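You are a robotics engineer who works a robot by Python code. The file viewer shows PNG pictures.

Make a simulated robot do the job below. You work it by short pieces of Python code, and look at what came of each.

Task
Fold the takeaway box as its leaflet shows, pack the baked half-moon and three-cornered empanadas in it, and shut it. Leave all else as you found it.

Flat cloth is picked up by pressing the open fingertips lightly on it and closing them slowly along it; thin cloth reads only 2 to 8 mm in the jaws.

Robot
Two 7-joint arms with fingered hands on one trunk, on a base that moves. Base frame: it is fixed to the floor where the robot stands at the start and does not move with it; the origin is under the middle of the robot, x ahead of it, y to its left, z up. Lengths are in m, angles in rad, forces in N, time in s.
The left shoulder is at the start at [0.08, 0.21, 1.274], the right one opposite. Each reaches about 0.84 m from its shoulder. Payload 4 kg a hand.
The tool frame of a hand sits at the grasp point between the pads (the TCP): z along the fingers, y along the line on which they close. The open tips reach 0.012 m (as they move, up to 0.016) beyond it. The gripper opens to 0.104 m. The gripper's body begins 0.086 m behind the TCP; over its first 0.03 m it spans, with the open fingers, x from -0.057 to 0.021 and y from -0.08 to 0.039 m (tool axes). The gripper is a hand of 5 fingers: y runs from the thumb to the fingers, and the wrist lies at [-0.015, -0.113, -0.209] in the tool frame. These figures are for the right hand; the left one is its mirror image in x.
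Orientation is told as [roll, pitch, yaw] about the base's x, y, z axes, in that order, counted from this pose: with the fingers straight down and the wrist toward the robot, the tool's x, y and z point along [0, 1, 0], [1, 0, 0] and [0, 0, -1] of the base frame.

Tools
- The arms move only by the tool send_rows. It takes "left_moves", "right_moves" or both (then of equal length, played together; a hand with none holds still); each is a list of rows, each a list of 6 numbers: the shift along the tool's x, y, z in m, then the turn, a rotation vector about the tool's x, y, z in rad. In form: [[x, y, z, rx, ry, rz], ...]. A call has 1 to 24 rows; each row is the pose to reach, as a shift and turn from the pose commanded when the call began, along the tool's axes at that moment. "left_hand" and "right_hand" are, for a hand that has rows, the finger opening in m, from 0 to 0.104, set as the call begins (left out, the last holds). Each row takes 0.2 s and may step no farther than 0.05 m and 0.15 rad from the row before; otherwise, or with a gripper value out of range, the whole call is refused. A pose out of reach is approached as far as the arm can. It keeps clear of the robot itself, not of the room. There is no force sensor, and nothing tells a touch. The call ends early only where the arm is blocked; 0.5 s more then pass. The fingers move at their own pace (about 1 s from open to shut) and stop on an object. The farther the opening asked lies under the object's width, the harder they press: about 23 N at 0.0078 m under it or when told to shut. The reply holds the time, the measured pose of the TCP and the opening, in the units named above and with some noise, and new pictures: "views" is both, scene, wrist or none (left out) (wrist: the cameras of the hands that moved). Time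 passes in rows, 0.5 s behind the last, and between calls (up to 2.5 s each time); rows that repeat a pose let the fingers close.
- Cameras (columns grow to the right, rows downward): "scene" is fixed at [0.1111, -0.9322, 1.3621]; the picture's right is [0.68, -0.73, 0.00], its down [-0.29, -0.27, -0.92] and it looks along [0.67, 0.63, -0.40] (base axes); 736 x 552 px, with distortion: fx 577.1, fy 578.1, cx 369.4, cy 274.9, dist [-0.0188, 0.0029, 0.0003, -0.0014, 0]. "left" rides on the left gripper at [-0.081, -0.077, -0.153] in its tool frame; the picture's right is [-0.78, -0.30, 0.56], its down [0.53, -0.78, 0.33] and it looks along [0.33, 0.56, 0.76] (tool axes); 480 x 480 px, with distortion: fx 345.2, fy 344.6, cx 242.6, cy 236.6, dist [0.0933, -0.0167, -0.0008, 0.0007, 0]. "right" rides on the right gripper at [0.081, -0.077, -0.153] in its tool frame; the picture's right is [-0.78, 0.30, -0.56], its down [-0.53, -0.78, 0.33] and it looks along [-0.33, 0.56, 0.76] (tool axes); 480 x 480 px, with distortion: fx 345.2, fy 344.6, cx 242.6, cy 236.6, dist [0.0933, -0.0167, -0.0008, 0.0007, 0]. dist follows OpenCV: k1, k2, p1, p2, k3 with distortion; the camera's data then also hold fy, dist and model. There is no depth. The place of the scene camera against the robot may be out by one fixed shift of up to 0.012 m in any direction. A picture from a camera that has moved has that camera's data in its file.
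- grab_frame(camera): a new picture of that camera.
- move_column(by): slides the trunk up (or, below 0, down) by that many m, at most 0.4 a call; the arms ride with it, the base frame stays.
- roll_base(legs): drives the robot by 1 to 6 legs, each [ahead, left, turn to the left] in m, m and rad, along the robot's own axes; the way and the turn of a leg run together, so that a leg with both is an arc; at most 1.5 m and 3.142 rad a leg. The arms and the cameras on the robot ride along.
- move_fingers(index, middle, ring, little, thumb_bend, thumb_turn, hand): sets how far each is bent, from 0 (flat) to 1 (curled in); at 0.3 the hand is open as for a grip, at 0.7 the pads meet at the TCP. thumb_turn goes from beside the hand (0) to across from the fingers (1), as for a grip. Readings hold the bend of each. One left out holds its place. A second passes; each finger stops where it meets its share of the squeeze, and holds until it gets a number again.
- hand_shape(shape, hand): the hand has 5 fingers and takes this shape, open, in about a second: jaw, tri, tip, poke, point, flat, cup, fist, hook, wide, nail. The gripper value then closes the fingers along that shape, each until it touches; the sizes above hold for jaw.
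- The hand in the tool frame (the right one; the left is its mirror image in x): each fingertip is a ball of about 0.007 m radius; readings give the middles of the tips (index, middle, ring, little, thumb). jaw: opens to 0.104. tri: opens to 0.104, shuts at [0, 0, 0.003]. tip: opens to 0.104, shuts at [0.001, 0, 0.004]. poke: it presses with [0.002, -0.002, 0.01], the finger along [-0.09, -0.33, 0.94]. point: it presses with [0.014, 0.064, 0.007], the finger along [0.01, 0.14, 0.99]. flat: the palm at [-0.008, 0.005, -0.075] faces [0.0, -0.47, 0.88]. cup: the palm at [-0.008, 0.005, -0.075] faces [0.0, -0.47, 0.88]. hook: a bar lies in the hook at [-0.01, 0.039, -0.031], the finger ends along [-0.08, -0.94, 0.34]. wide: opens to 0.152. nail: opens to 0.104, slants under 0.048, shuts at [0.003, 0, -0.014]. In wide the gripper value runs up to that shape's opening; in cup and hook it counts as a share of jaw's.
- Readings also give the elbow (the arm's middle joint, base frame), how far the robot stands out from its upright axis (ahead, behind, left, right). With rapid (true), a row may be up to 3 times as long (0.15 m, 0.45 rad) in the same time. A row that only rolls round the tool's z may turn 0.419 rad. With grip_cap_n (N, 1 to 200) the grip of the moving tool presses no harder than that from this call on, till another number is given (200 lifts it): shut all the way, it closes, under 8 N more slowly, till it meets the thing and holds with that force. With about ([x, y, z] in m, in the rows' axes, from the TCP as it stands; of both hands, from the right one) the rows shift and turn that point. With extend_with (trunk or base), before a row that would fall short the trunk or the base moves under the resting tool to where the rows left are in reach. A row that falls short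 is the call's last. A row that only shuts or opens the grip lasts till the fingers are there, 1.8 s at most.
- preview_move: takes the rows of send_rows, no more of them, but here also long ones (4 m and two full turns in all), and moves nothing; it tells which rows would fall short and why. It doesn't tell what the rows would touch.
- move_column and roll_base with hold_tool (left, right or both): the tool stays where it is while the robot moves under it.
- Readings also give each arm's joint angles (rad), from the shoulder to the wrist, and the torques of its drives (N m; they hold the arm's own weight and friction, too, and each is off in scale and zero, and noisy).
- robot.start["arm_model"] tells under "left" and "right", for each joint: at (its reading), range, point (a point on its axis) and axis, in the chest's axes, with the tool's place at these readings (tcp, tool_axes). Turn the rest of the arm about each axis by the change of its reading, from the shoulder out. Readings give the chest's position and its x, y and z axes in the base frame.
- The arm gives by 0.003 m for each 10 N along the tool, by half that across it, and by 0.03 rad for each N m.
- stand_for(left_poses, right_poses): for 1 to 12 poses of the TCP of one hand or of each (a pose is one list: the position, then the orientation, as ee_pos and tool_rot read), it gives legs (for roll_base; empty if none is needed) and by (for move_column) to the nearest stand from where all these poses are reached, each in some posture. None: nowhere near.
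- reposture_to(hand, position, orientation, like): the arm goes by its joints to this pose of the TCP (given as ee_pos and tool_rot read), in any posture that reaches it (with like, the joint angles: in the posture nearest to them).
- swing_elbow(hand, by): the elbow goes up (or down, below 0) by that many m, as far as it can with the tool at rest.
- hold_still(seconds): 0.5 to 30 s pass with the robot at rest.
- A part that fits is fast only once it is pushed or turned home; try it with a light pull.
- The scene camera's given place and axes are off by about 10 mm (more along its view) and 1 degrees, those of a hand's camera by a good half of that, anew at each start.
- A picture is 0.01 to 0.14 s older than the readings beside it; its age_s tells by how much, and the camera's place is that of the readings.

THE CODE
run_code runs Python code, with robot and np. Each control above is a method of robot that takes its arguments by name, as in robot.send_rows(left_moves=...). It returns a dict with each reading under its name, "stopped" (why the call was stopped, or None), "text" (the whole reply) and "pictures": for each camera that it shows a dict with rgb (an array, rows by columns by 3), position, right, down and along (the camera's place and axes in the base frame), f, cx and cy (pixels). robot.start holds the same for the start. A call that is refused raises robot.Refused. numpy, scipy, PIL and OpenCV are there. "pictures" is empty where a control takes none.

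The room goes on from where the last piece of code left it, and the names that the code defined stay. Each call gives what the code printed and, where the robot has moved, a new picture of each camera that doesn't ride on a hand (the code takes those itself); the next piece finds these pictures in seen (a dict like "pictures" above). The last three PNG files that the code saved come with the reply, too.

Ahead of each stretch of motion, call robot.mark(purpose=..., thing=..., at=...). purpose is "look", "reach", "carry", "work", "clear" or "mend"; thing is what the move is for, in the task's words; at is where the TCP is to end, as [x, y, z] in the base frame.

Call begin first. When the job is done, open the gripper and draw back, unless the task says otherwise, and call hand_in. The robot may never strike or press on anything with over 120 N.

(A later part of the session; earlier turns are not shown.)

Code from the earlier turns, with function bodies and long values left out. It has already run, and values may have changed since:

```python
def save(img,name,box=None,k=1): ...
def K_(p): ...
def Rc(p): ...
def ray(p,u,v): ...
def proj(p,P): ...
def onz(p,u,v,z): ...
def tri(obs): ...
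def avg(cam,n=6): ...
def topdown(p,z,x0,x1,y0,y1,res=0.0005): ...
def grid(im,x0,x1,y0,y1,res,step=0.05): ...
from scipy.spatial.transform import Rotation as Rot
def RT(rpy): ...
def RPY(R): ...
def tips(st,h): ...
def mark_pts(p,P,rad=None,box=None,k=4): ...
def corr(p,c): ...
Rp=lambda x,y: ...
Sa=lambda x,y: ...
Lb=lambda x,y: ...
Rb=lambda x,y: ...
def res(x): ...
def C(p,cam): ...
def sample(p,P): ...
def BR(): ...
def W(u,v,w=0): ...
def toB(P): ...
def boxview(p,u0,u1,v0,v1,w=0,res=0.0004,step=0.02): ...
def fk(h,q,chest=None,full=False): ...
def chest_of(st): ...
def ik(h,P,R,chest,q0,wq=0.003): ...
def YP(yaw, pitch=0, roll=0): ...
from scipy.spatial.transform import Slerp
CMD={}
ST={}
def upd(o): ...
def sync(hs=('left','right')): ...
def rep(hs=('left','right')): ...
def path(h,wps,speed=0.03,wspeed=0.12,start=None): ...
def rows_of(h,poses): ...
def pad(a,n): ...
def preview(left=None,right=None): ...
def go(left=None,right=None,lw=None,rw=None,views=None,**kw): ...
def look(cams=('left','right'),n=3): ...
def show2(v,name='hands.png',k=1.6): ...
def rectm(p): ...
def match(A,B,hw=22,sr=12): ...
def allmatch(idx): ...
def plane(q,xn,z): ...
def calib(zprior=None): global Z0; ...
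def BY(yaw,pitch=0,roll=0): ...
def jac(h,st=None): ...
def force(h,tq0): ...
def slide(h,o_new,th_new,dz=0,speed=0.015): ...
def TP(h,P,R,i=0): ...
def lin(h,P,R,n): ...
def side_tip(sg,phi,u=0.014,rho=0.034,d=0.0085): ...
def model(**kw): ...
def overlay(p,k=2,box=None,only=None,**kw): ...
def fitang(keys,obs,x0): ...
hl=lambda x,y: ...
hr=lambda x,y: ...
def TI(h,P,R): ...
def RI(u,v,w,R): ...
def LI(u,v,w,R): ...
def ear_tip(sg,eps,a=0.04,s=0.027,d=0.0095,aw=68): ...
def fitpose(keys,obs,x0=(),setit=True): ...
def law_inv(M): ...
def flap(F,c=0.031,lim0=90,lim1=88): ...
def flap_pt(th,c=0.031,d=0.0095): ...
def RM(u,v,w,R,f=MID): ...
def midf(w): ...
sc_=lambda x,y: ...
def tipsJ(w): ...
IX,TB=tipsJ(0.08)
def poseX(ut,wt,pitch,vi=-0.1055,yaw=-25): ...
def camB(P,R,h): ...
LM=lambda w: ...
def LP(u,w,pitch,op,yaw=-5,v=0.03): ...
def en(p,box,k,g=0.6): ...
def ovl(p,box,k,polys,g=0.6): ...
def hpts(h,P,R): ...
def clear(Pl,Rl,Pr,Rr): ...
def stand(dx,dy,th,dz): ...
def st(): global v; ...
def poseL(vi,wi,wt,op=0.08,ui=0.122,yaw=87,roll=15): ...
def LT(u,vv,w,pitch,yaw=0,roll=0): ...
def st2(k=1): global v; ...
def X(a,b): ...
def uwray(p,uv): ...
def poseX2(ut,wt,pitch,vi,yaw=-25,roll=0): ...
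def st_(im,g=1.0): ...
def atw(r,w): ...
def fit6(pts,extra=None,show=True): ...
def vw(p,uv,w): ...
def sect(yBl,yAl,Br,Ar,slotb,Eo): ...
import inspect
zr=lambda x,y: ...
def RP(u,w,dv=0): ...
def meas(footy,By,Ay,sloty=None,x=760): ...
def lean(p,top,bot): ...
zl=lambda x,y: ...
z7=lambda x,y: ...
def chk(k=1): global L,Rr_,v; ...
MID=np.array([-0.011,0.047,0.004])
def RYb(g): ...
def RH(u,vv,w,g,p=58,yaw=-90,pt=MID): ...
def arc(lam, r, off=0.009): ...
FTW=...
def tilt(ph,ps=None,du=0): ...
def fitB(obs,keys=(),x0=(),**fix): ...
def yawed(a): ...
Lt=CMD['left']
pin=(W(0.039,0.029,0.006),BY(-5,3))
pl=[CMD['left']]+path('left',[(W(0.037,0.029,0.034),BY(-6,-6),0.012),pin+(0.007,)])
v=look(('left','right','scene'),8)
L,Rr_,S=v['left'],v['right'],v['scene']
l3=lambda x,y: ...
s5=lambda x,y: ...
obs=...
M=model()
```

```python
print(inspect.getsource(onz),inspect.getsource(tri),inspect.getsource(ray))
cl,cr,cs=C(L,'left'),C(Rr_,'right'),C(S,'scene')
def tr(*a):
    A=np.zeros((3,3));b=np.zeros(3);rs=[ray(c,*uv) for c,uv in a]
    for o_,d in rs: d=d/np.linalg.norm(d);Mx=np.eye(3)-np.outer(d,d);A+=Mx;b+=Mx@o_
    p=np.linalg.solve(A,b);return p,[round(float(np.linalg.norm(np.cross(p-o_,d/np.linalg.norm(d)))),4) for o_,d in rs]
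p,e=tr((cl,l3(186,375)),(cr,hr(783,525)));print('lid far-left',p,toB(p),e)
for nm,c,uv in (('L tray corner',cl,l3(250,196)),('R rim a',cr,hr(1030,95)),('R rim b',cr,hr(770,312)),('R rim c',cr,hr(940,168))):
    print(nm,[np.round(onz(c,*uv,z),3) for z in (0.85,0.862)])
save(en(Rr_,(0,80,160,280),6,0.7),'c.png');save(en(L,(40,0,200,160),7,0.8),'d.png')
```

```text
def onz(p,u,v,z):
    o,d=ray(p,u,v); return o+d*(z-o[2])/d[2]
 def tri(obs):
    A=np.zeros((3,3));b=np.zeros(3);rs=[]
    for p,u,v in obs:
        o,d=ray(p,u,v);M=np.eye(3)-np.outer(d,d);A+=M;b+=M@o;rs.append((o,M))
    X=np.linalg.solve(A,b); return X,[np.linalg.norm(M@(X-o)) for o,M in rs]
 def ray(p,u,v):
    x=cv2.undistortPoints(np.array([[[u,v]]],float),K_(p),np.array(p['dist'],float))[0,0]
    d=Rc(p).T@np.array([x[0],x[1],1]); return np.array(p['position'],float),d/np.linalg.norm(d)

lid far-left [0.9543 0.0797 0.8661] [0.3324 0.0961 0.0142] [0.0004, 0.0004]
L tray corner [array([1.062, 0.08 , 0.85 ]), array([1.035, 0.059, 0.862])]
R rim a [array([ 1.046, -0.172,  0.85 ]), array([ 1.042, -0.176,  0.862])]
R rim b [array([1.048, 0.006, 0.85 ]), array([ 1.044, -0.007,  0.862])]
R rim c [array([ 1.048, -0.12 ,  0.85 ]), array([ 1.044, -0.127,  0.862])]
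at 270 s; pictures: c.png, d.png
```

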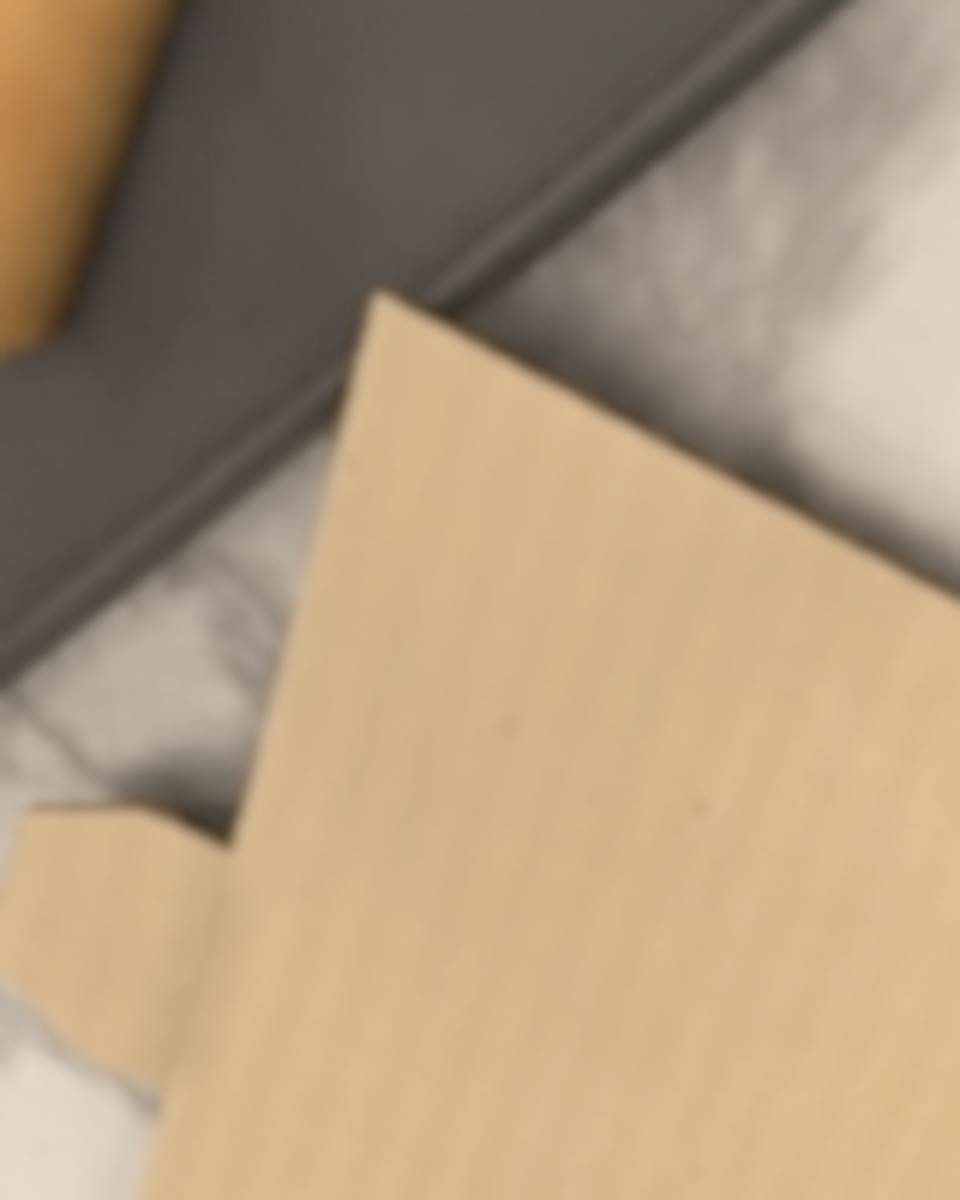

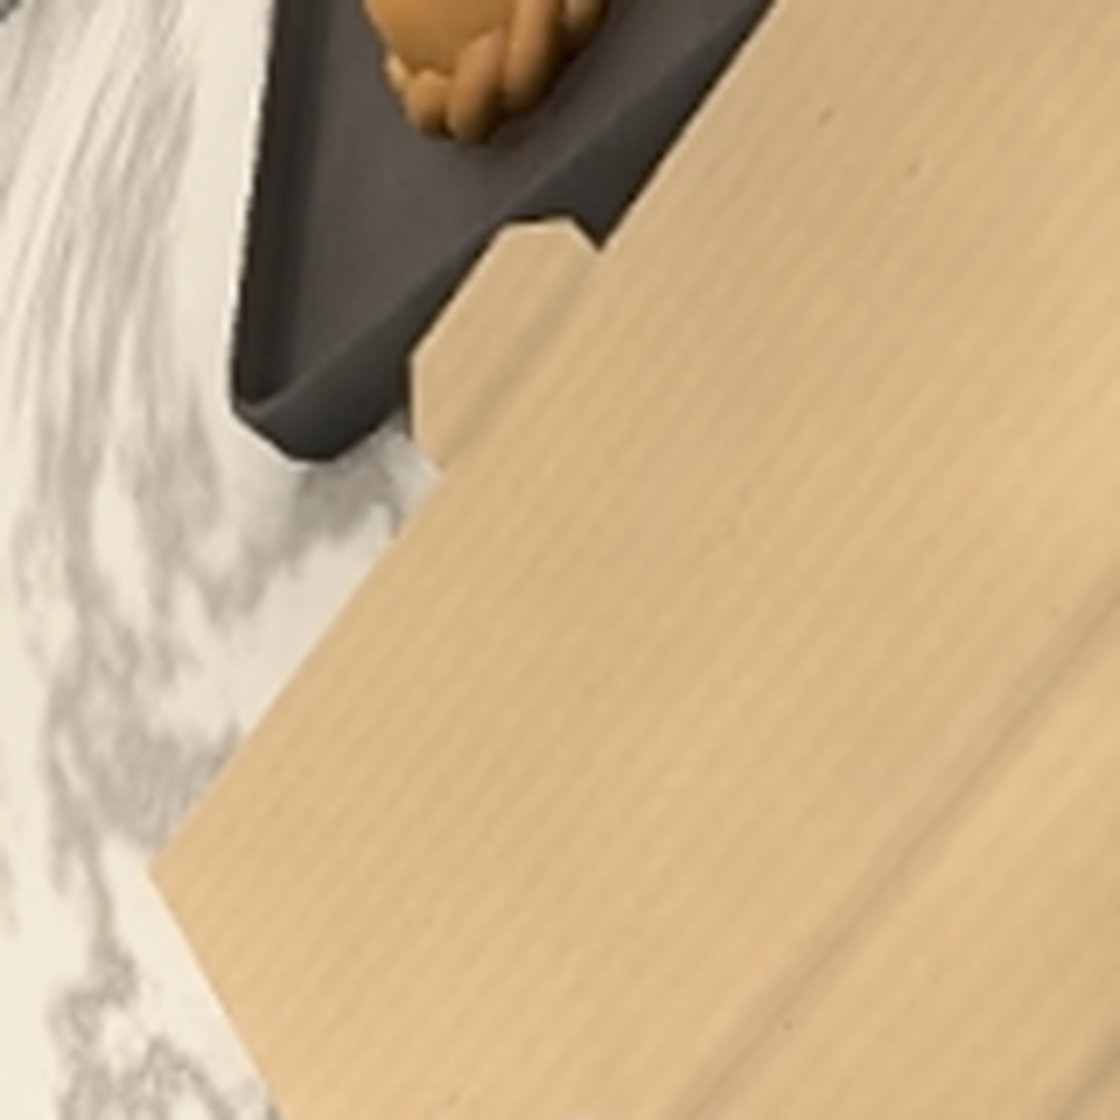

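```python
Pl,Rl=CMD['left'];print(toB(Pl),toB(ST['left_ee_pos']))
pv=tips(ST,'left')[:2].mean(0)
Rp=Rot.from_rotvec(Rl[:,0]*np.radians(10)).as_matrix()
print(Rl[:,0]@BR())
Lp=(pv+Rp@(Pl+[0,0,0.009]-pv)-[0,0,0.009],Rp@Rl)
print('new',toB(Lp[0]),toB(Lp[0]+[0,0,.009]+np.array(ST['left_fingertips'])@Lp[1].T).round(3))
RPR=BY(-30,20,8)
def RP(u,w,dv=0): return (W(u,-0.072+dv,w)-RPR@TB,RPR)
for w in (0.085,0.055,0.035):
    ps=RP(0.012,w);print(w,toB(ps[0]+FTW@ps[1].T).round(3).tolist(),clear(*Lp,*ps),clear(W(-0.001,0.028,0.022),BY(-5,11),*ps))
ch=chest_of(ST)
for h,ps in (('left',Lp),('left',(W(-0.001,0.028,0.022),BY(-5,11))),('right',RP(0.012,0.05))):
    q,e=ik(h,*ps,ch,np.array(ST[h+'_joint angles']));_,_,pts=fk(h,q,ch,True);print(h,round(e,4),q.round(2),pts[3][0].round(2),pts[5][0].round(2))
```

```text
[0.0143 0.0258 0.006 ] [0.0133 0.0241 0.0151]
[ 0.2301  0.9732 -0.    ]
new [0.016  0.0254 0.0153] [[ 0.064  0.008  0.008]
 [ 0.072  0.025  0.008]
 [ 0.077  0.039  0.011]
 [ 0.079  0.054  0.029]
 [-0.039  0.039  0.037]]
0.085 [[0.091, -0.11, 0.052], [0.082, -0.125, 0.05], [0.076, -0.14, 0.051], [0.069, -0.156, 0.063], [0.011, -0.072, 0.085]] (np.float64(0.04), 0, 3) (np.float64(0.043), 0, 3)
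0.055 [[0.091, -0.11, 0.022], [0.082, -0.125, 0.02], [0.076, -0.14, 0.021], [0.069, -0.156, 0.033], [0.011, -0.072, 0.055]] (np.float64(0.031), 0, 3) (np.float64(0.036), 0, 3)
0.035 [[0.091, -0.11, 0.002], [0.082, -0.125, 0.0], [0.076, -0.14, 0.001], [0.069, -0.156, 0.013], [0.011, -0.072, 0.035]] (np.float64(0.028), 0, 1) (np.float64(0.027), 0, 1)
left 0.0 [-0.24  1.18 -1.61  0.99  0.84 -1.23  1.4 ] [0.51 0.12 1.16] [ 0.65 -0.14  1.1 ]
left 0.0 [-0.27  1.18 -1.61  1.06  0.78 -1.34  1.62] [0.51 0.11 1.16] [ 0.63 -0.16  1.1 ]
right 0.0 [ 0.85  0.96 -1.34  1.31  0.82 -1.3   0.75] [ 0.54 -0.46  1.1 ] [ 0.76 -0.27  1.12]
at 270 s; pictures: none, as the robot has not moved
```

```python
Pr,Rr0=CMD['right'];hov=RP(0.010,0.090)
sl=Slerp([0,1],Rot.from_matrix([Rr0,hov[1]]))
pr=path('right',[(W(0.17,-0.132,0.05)-sl(0.2).as_matrix()@MID,sl(0.2).as_matrix()),(W(0.125,-0.137,0.062)-sl(0.62).as_matrix()@MID,sl(0.62).as_matrix()),hov])
pl=path('left',[Lp],wspeed=0.035)
for a,b in zip(pad(pl,len(pr)),pr):
    t=toB(b[0]+FTW@b[1].T);print(clear(*a,*b)[0],'idx',t[0].round(3),'ring',t[2].round(3),'thumb',t[4].round(3))
robot.mark(purpose='mend',thing='front wall of the takeaway box',at=[float(x) for x in hov[0]])
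o=go(left=pl,right=pr)
print('L',toB(tips(ST,'left')).round(4).tolist())
o=upd(robot.move_fingers(thumb_bend=0.61,hand='left'))
v=look(('left','right'),6);L,Rr_=v['left'],v['right'];show2(v);rep()
print('L',toB(tips(ST,'left')).round(4).tolist());print('R',toB(tips(ST,'right')).round(4).tolist())
```

```text
0.142 idx [ 0.189 -0.121  0.045] ring [ 0.157 -0.122  0.034] thumb [ 0.164 -0.069  0.118]
0.146 idx [ 0.187 -0.13   0.055] ring [ 0.155 -0.134  0.045] thumb [ 0.156 -0.075  0.125]
0.144 idx [ 0.183 -0.135  0.058] ring [ 0.152 -0.143  0.048] thumb [ 0.146 -0.078  0.124]
0.134 idx [ 0.174 -0.135  0.061] ring [ 0.144 -0.147  0.051] thumb [ 0.131 -0.078  0.122]
0.119 idx [ 0.162 -0.133  0.063] ring [ 0.133 -0.149  0.054] thumb [ 0.113 -0.077  0.12 ]
0.108 idx [ 0.148 -0.13   0.066] ring [ 0.122 -0.149  0.057] thumb [ 0.094 -0.074  0.118]
0.094 idx [ 0.137 -0.127  0.068] ring [ 0.112 -0.149  0.06 ] thumb [ 0.076 -0.073  0.116]
0.08 idx [ 0.125 -0.124  0.068] ring [ 0.103 -0.148  0.061] thumb [ 0.059 -0.073  0.111]
0.066 idx [ 0.114 -0.12   0.066] ring [ 0.094 -0.147  0.061] thumb [ 0.043 -0.073  0.105]
0.054 idx [ 0.101 -0.115  0.062] ring [ 0.084 -0.144  0.059] thumb [ 0.026 -0.072  0.098]
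0.041 idx [ 0.089 -0.11   0.057] ring [ 0.074 -0.14   0.056] thumb [ 0.009 -0.072  0.09 ]
L [[0.0652, 0.0065, 0.0095], [0.0731, 0.0216, 0.009], [0.0782, 0.0375, 0.0126], [0.0803, 0.0523, 0.0309], [-0.0377, 0.0361, 0.0341]]
left pos [ 0.7137 -0.1399  0.875 ] box [0.0152 0.0222 0.0231] err mm [ 0.9 -3.2  7.8] rot err [ 0.01  -0.035 -0.002] w 0.0531 
   bend [0.32, 0.26, 0.32, 0.34, 0.62, 0.97] q [-0.241, 1.206, -1.644, 1.033, 0.822, -1.241, 1.456] tq [1.01, 7.89, 1.13, -0.94, 0.36, 0.06, 0.02]
right pos [ 0.801  -0.2244  0.9282] box [ 0.0501 -0.0942  0.0763] err mm [ 1.   1.1 -0. ] rot err [ 0.006 -0.006  0.007] w 0.0793 
   bend [0.39, 0.39, 0.39, 0.42, 0.4, 0.99] q [0.843, 0.963, -1.236, 1.393, 0.808, -1.422, 0.738] tq [-0.13, 11.7, 4.43, 4.16, -0.33, 0.54, -0.01]
L [[0.0659, 0.0038, 0.0081], [0.0795, 0.0179, 0.0082], [0.0766, 0.0359, 0.0117], [0.0795, 0.0502, 0.0289], [0.0007, 0.0175, 0.0236]]
R [[0.0905, -0.1101, 0.0577], [0.0817, -0.1241, 0.0554], [0.0761, -0.1393, 0.0563], [0.0681, -0.154, 0.0682], [0.0101, -0.0708, 0.0904]]
at 275 s; pictures: scene, hands.png
```

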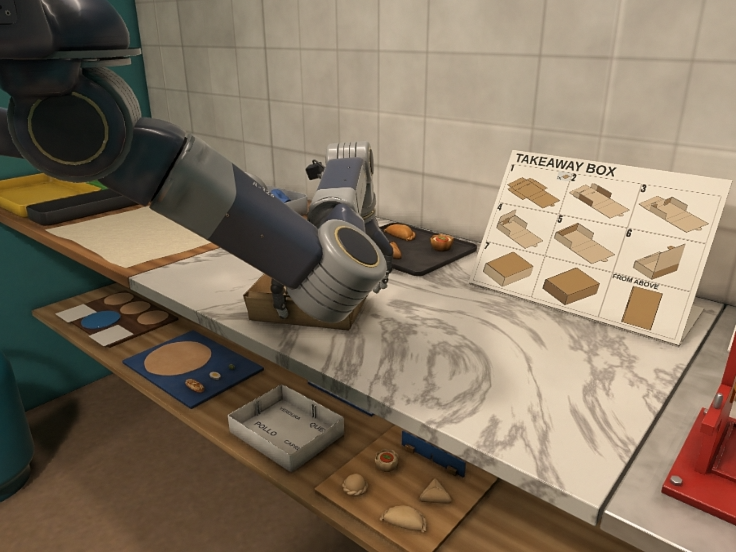

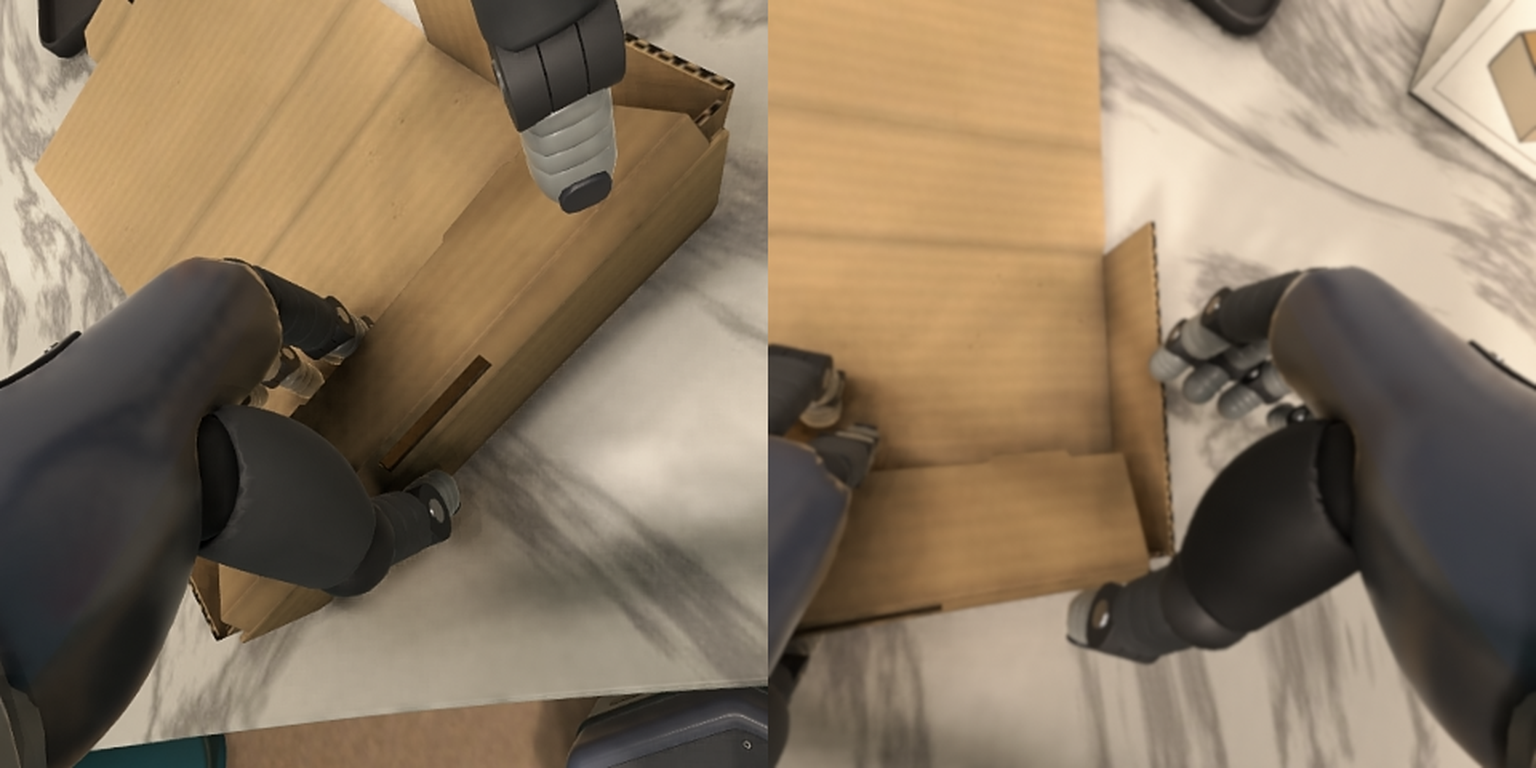

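```python
obs=[(L,'lid',3,hl(35,167)),(L,'base',2,hl(428,41)),(L,'wallR',1,hl(732,87)),(L,'inner',1,hl(688,113)),(L,'front',2,hl(727,130)),(L,'front',1,hl(716,213)),(L,'front',3,hl(244,642)),(L,'wallL',1,hl(219,639)),
(Rr_,'base',2,hr(1103,256)),(Rr_,'wallR',2,hr(1153,222)),(Rr_,'wallR',1,hr(1172,553)),(Rr_,'inner',2,hr(1123,452))]
fitpose(['aL','aR','f1','f2','f3'],obs,[85,85,88,45,70])
save(np.hstack([overlay(L,1.6),overlay(Rr_,1.6)]),'c.png')
M=model();print({k:M[k].round(3).tolist() for k in ('front','inner','earL','earR')})
print('L',toB(tips(ST,'left')).round(4).tolist());print('R',toB(tips(ST,'right')).round(4).tolist())
print('tab tip',[W(*p).round(3) for p in M['tab']],[W(*p).round(3) for p in M['lid']])
save(en(L,(380,20,480,140),8,0.7),'d.png');save(en(L,(100,340,200,420),8,0.6),'e.png')
```

```text
o [ 0.723  -0.1697  0.8519] th 30.63 {'aL': np.float64(77.5), 'aR': np.float64(79.4), 'f1': np.float64(85.5), 'f2': np.float64(47.2), 'f3': np.float64(76.2)} [ 3.   3.4  0.2  0.  -0.9  1.2 -1.7  3.6  0.  -0.9 -1.9 -2.1  0.4 -1.7  0.8  0.5  1.9 -1.5  1.1 -1.3  3.   3.3  4.1  1.9]
{'front': [[0.0, 0.098, 0.0], [0.0, -0.098, 0.0], [-0.004, -0.098, 0.049], [-0.004, 0.098, 0.049]], 'inner': [[0.003, 0.092, 0.056], [0.003, -0.092, 0.056], [0.044, -0.092, 0.033], [0.044, 0.092, 0.033]], 'earL': [[0.002, 0.097, 0.003], [0.002, 0.106, 0.045], [0.003, 0.068, 0.054], [0.004, 0.046, 0.048], [0.004, 0.039, 0.016]], 'earR': [[0.002, -0.097, 0.003], [0.002, -0.105, 0.046], [0.002, -0.066, 0.053], [0.002, -0.045, 0.046], [0.002, -0.039, 0.014]]}
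L [[0.0575, 0.0108, 0.0081], [0.0713, 0.0246, 0.0082], [0.0689, 0.0426, 0.0117], [0.0721, 0.0569, 0.0289], [-0.0075, 0.0261, 0.0236]]
R [[0.0792, -0.1036, 0.0577], [0.0701, -0.1174, 0.0554], [0.0642, -0.1325, 0.0563], [0.0558, -0.147, 0.0682], [-0.0002, -0.0624, 0.0904]]
tab tip [array([0.999, 0.017, 0.865]), array([ 1.02 , -0.017,  0.865]), array([ 1.043, -0.003,  0.867]), array([1.023, 0.031, 0.867])] [array([0.84 , 0.014, 0.855]), array([ 0.94 , -0.155,  0.855]), array([ 1.06 , -0.084,  0.865]), array([0.96 , 0.084, 0.865])]
at 275 s; pictures: c.png, d.png, e.png
```

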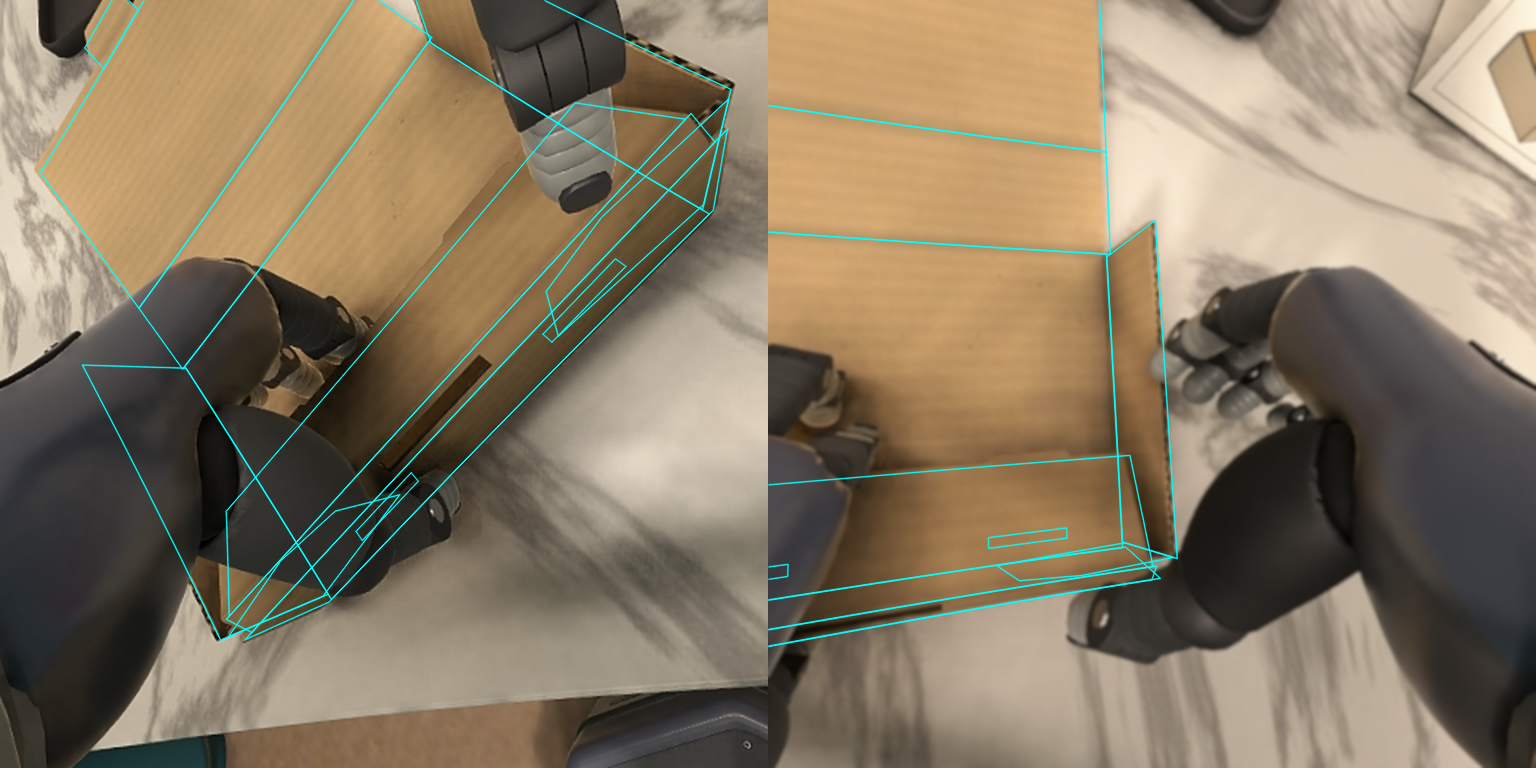

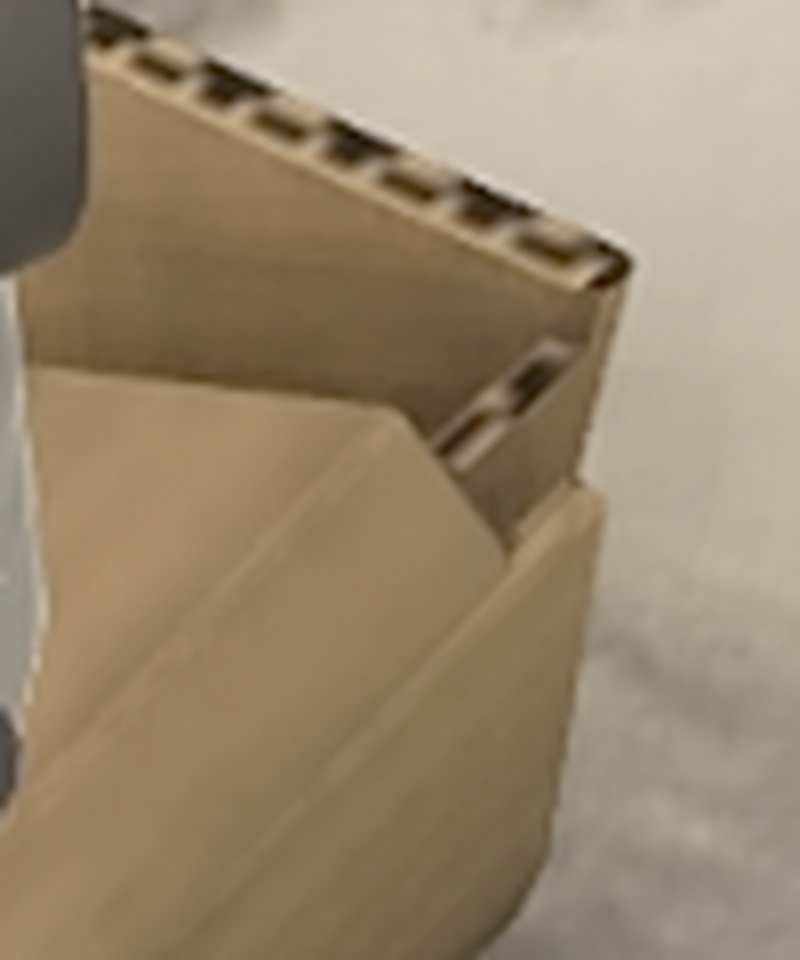

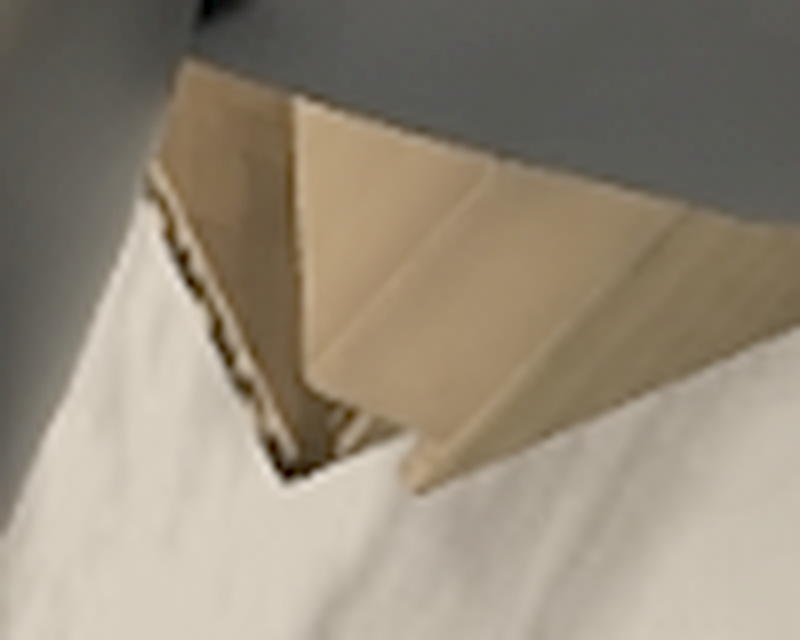

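```python
RPR=BY(-30,20,8)
tqr=np.array(ST['right_joint torques'])
robot.mark(purpose='mend',thing='top strip of the takeaway box',at=[float(x) for x in RP(0.013,0.048)[0]])
o=go(right=path('right',[RP(0.006,0.087,-0.008)+(0.007,),RP(0.007,0.072,-0.007)+(0.007,),RP(0.008,0.064,0.000)+(0.005,),RP(0.013,0.047,0.001)+(0.004,)]))
tql=np.array(ST['left_joint torques'])
chk();rep()
save(st_(en(Rr_,(0,260,260,440),5,0.7)),'d.png')
```

```text
L [[0.0541, 0.0126, 0.011], [0.0717, 0.0244, 0.0093], [0.0703, 0.0432, 0.0135], [0.0741, 0.0581, 0.0324], [-0.0143, 0.0334, 0.027]] 0.0594 [0.34, 0.27, 0.32, 0.33, 0.51, 0.99]
R [[0.0944, -0.1099, 0.0238], [0.0856, -0.1239, 0.0216], [0.0801, -0.1392, 0.0224], [0.0723, -0.154, 0.0344], [0.008, -0.0685, 0.0614]]
F [-3.  -3.2 16.7] [-0. -0. -0.]
left pos [ 0.7146 -0.1387  0.8769] box [0.0086 0.031  0.025 ] err mm [ 1.8 -2.   9.7] rot err [ 0.008 -0.035 -0.002] w 0.0594 
   bend [0.34, 0.27, 0.32, 0.33, 0.51, 0.99] q [-0.241, 1.208, -1.642, 1.026, 0.826, -1.237, 1.445] tq [-0.48, 6.79, 1.53, 0.23, 1.29, -0.01, -0.06]
right pos [ 0.8178 -0.2232  0.8952] box [ 0.0543 -0.0943  0.0433] err mm [ 2.6  0.8 10. ] rot err [0.002 0.015 0.01 ] w 0.0829 
   bend [0.39, 0.39, 0.39, 0.42, 0.37, 0.99] q [0.78, 0.942, -1.223, 1.229, 0.81, -1.33, 0.644] tq [-1.7, 6.57, 0.39, 0.6, -0.38, 0.64, -0.13]
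at 278 s; pictures: scene, hands.png, d.png
```

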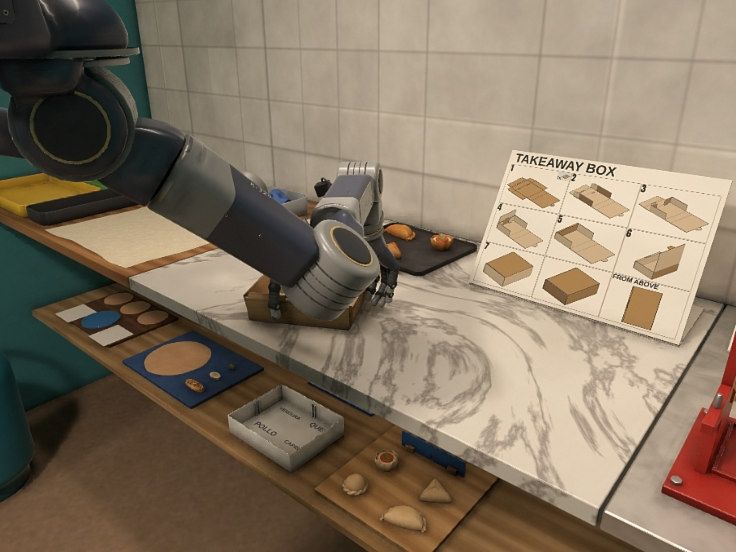

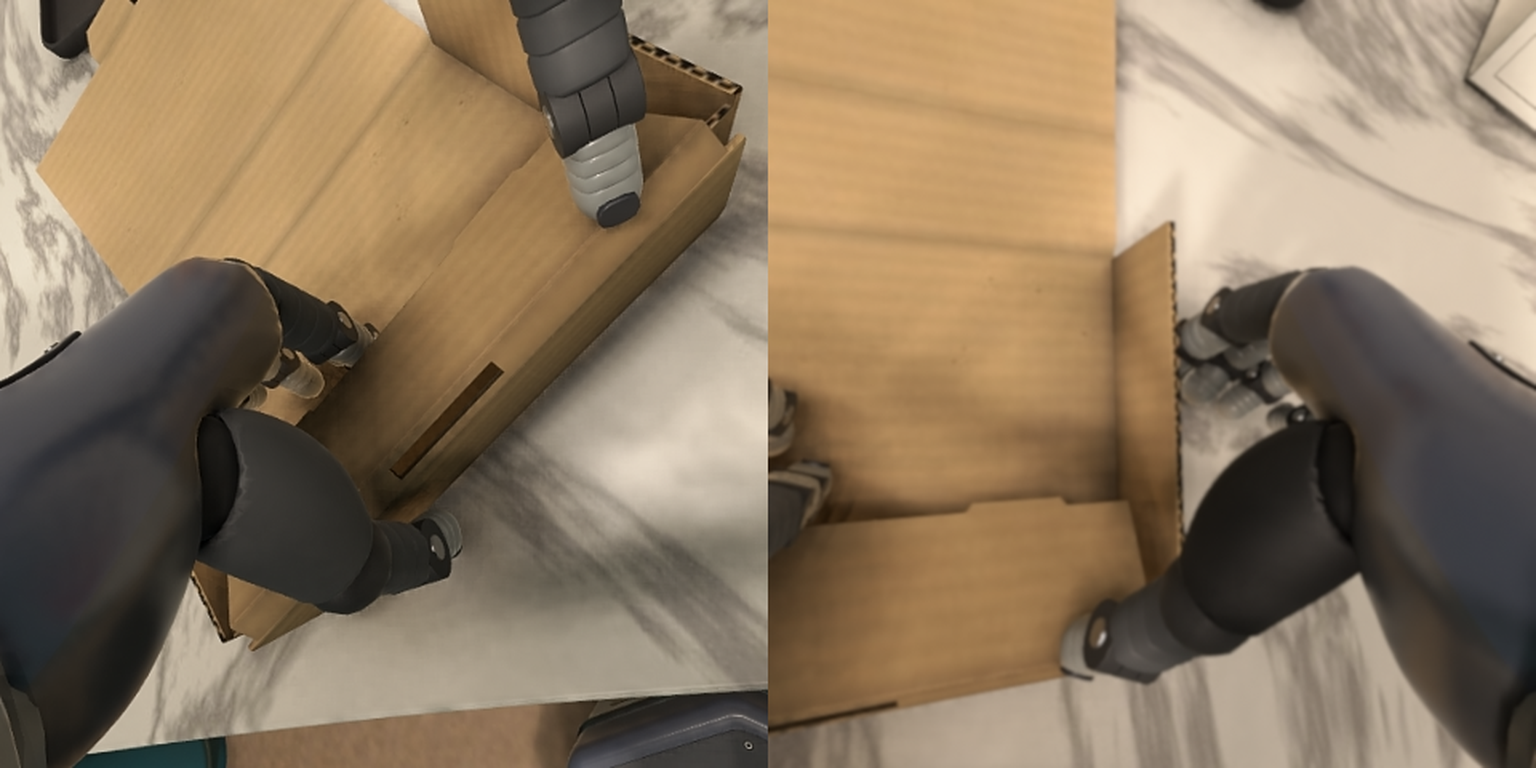

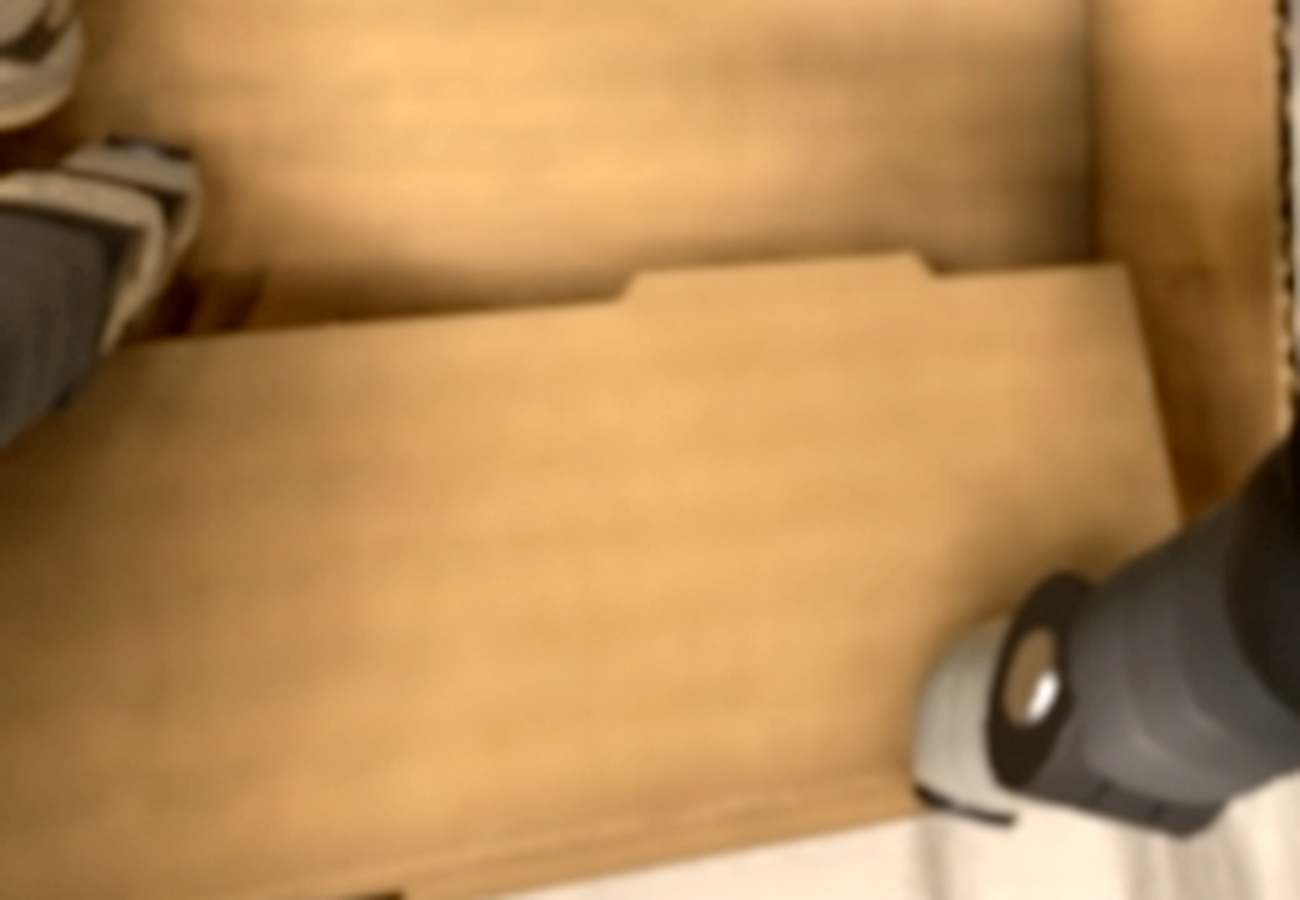

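```python
z5=lambda x,y:(x/5-.5,260+y/5-.5)
obs=[(L,'lid',3,hl(37,170)),(L,'base',2,hl(432,43)),(L,'wallR',1,hl(741,92)),(L,'inner',1,hl(707,124)),(L,'front',2,hl(745,138)),(L,'front',1,hl(726,205)),(L,'front',3,hl(252,651)),(L,'wallL',1,hl(225,641)),(L,'inner',0,hl(236,634)),
(Rr_,'base',2,hr(1114,258)),(Rr_,'wallR',2,hr(1171,222)),(Rr_,'inner',2,z5(1125,263))]
fitpose(['aL','aR','f1','f2','f3','b1'],obs,[80,80,80,45,70,4],setit=True)
save(np.hstack([overlay(L,1.6),overlay(Rr_,1.6)]),'c.png')
M=model();print({k:M[k].round(3).tolist() for k in ('front','inner','earL','earR')})
print('L',toB(tips(ST,'left')).round(4).tolist());print('R',toB(tips(ST,'right')).round(4).tolist())
save(en(L,(340,20,480,160),8,0.7),'d.png');save(en(L,(100,340,200,420),8,0.6),'e.png')
```

```text
o [ 0.7219 -0.169   0.8519] th 30.51 {'aL': np.float64(81.2), 'aR': np.float64(80.0), 'f1': np.float64(83.2), 'f2': np.float64(47.7), 'f3': np.float64(75.8), 'b1': np.float64(4.1)} [-0.4  0.9 -0.3 -1.7  0.5 -0.2 -0.6  0.2  1.8 -2.2 -2.5  4.3 -1.1  1.3  0.9  0.7 -1.2 -2.4 -1.  -0.7 -0.8 -1.1  3.5  2.3]
{'front': [[0.0, 0.098, 0.0], [0.0, -0.098, 0.0], [-0.006, -0.098, 0.049], [-0.006, 0.098, 0.049]], 'inner': [[0.0, 0.092, 0.056], [0.0, -0.092, 0.056], [0.042, -0.092, 0.035], [0.042, 0.092, 0.035]], 'earL': [[0.002, 0.096, 0.003], [0.002, 0.103, 0.046], [0.003, 0.065, 0.052], [0.004, 0.043, 0.045], [0.004, 0.038, 0.012]], 'earR': [[0.002, -0.097, 0.003], [0.002, -0.104, 0.046], [0.002, -0.066, 0.053], [0.002, -0.044, 0.046], [0.002, -0.038, 0.013]]}
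L [[0.0547, 0.0115, 0.011], [0.0723, 0.0233, 0.0093], [0.0708, 0.0421, 0.0135], [0.0746, 0.0571, 0.0324], [-0.0138, 0.0321, 0.027]]
R [[0.0952, -0.1109, 0.0238], [0.0865, -0.1249, 0.0216], [0.081, -0.1402, 0.0224], [0.0733, -0.155, 0.0344], [0.0087, -0.0697, 0.0614]]
at 278 s; pictures: c.png, d.png, e.png
```

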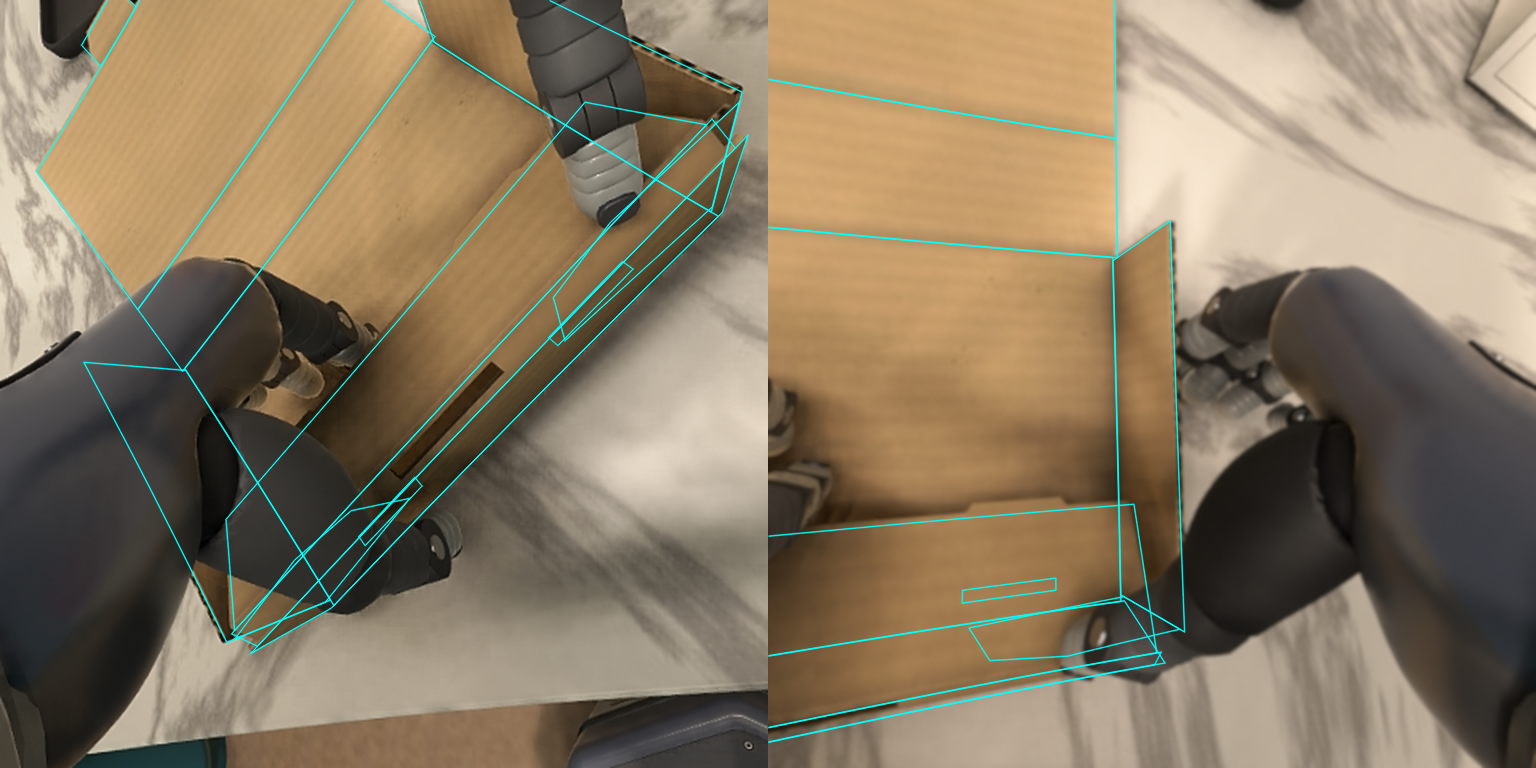

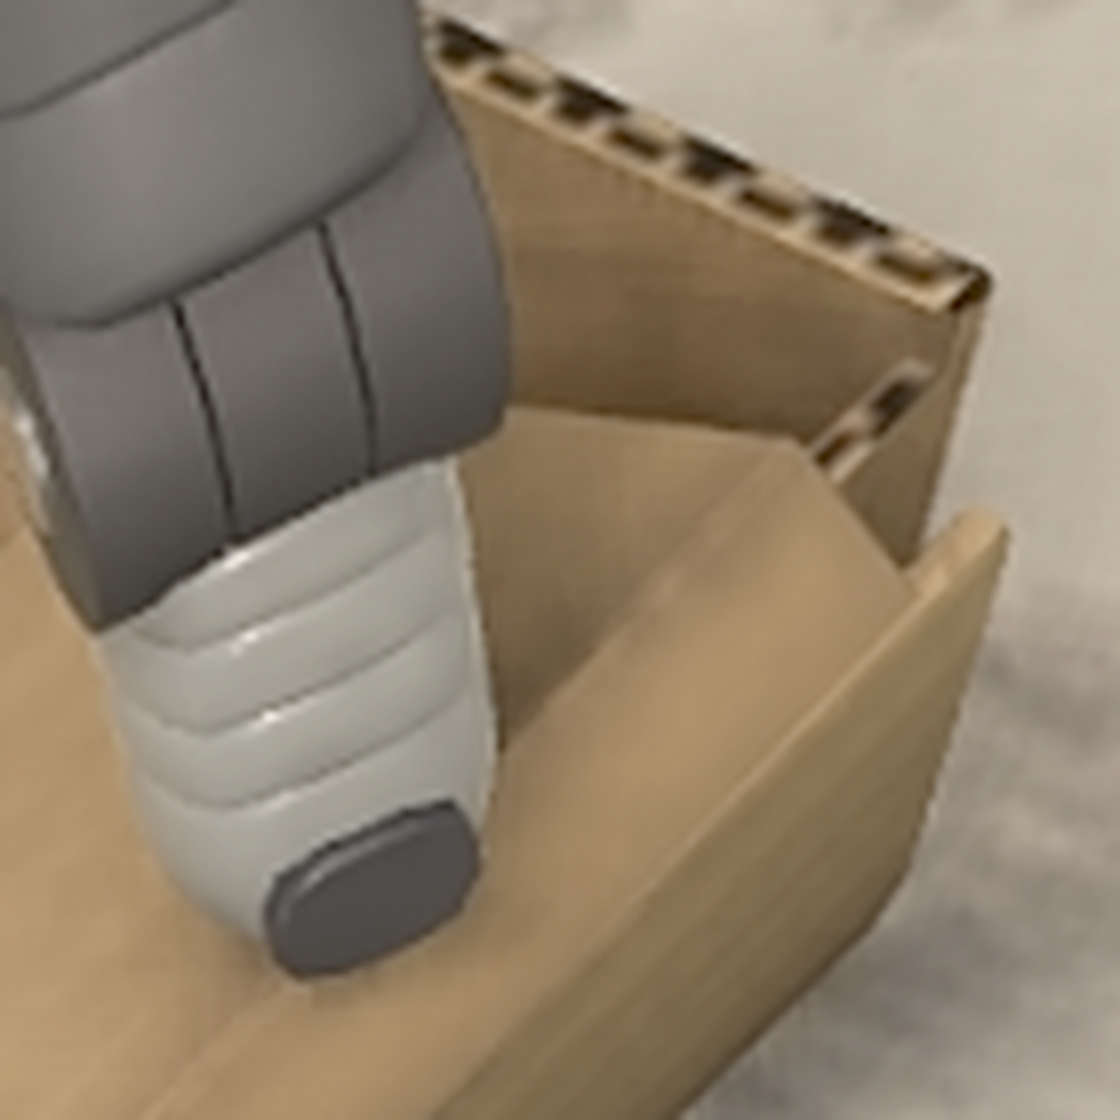

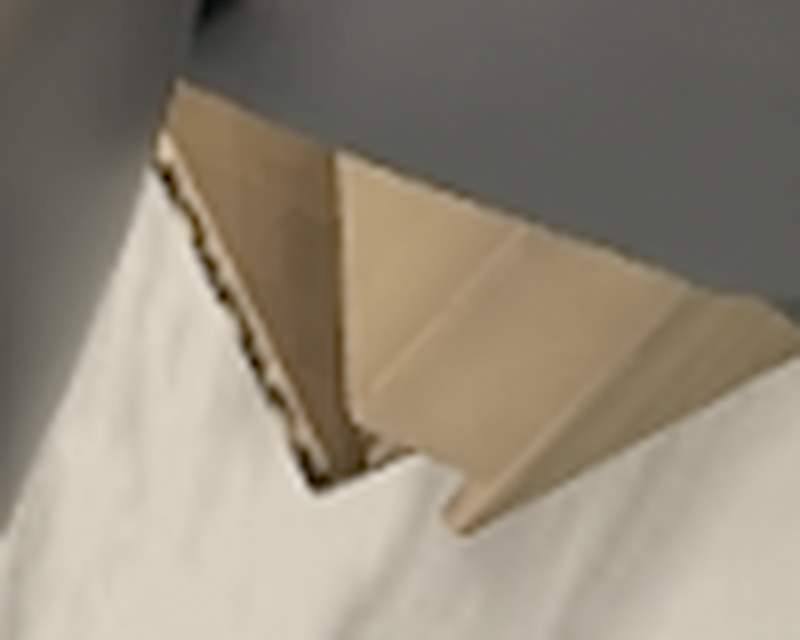

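```python
tb=np.array(ST['left_fingertips'][4]);print(tb)
Pa,Ra=np.array(ST['left_ee_pos']),RT(ST['left_tool_rot']);th0=toB(Pa+Ra@tb);print(th0)
pl=path('left',[LT(th0[0],th0[1],th0[2]-0.001,5,-12)+(0.006,),LT(th0[0],th0[1]+0.001,th0[2],-20,-6)],wspeed=0.11)
pr=path('right',[RP(0.012,0.052,0.001)+(0.0015,)])
print([clear(*a,*pr[-1])[0] for a in pl])
robot.mark(purpose='mend',thing='inner wall of the takeaway box',at=[float(x) for x in pl[-1][0]])
o=go(left=pl,right=pr)
print('L',toB(tips(ST,'left')).round(4).tolist())
v=look(('left','right'),3);show2(v,'c.png')
o=upd(robot.move_fingers(index=0.55,middle=0.55,thumb_bend=0.63,hand='left'))
chk()
save(st_(en(Rr_,(0,260,260,440),5,0.7)),'d.png')
```

```text
[-0.0035 -0.0227  0.0024]
[-0.0138  0.0321  0.027 ]
[np.float64(0.049), np.float64(0.054), np.float64(0.065), np.float64(0.073), np.float64(0.082), np.float64(0.086)]
L [[0.0522, 0.0258, 0.0492], [0.0661, 0.0382, 0.0537], [0.0611, 0.0571, 0.0559], [0.053, 0.0735, 0.0721], [-0.0142, 0.0333, 0.0266]]
L [[0.0498, 0.0235, 0.0477], [0.032, 0.0433, 0.0432], [0.0631, 0.0566, 0.0579], [0.055, 0.073, 0.074], [-0.0106, 0.0333, 0.0289]] 0.0475 [0.38, 0.56, 0.32, 0.33, 0.47, 0.99]
R [[0.0913, -0.1087, 0.0246], [0.0825, -0.1227, 0.0223], [0.077, -0.1379, 0.0231], [0.071, -0.1537, 0.0347], [0.0087, -0.0706, 0.058]]
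F [-5.1 -1.8 14.3] [  1.1   3.1 -10.1]
at 282 s; pictures: scene, c.png, hands.png, d.png
```

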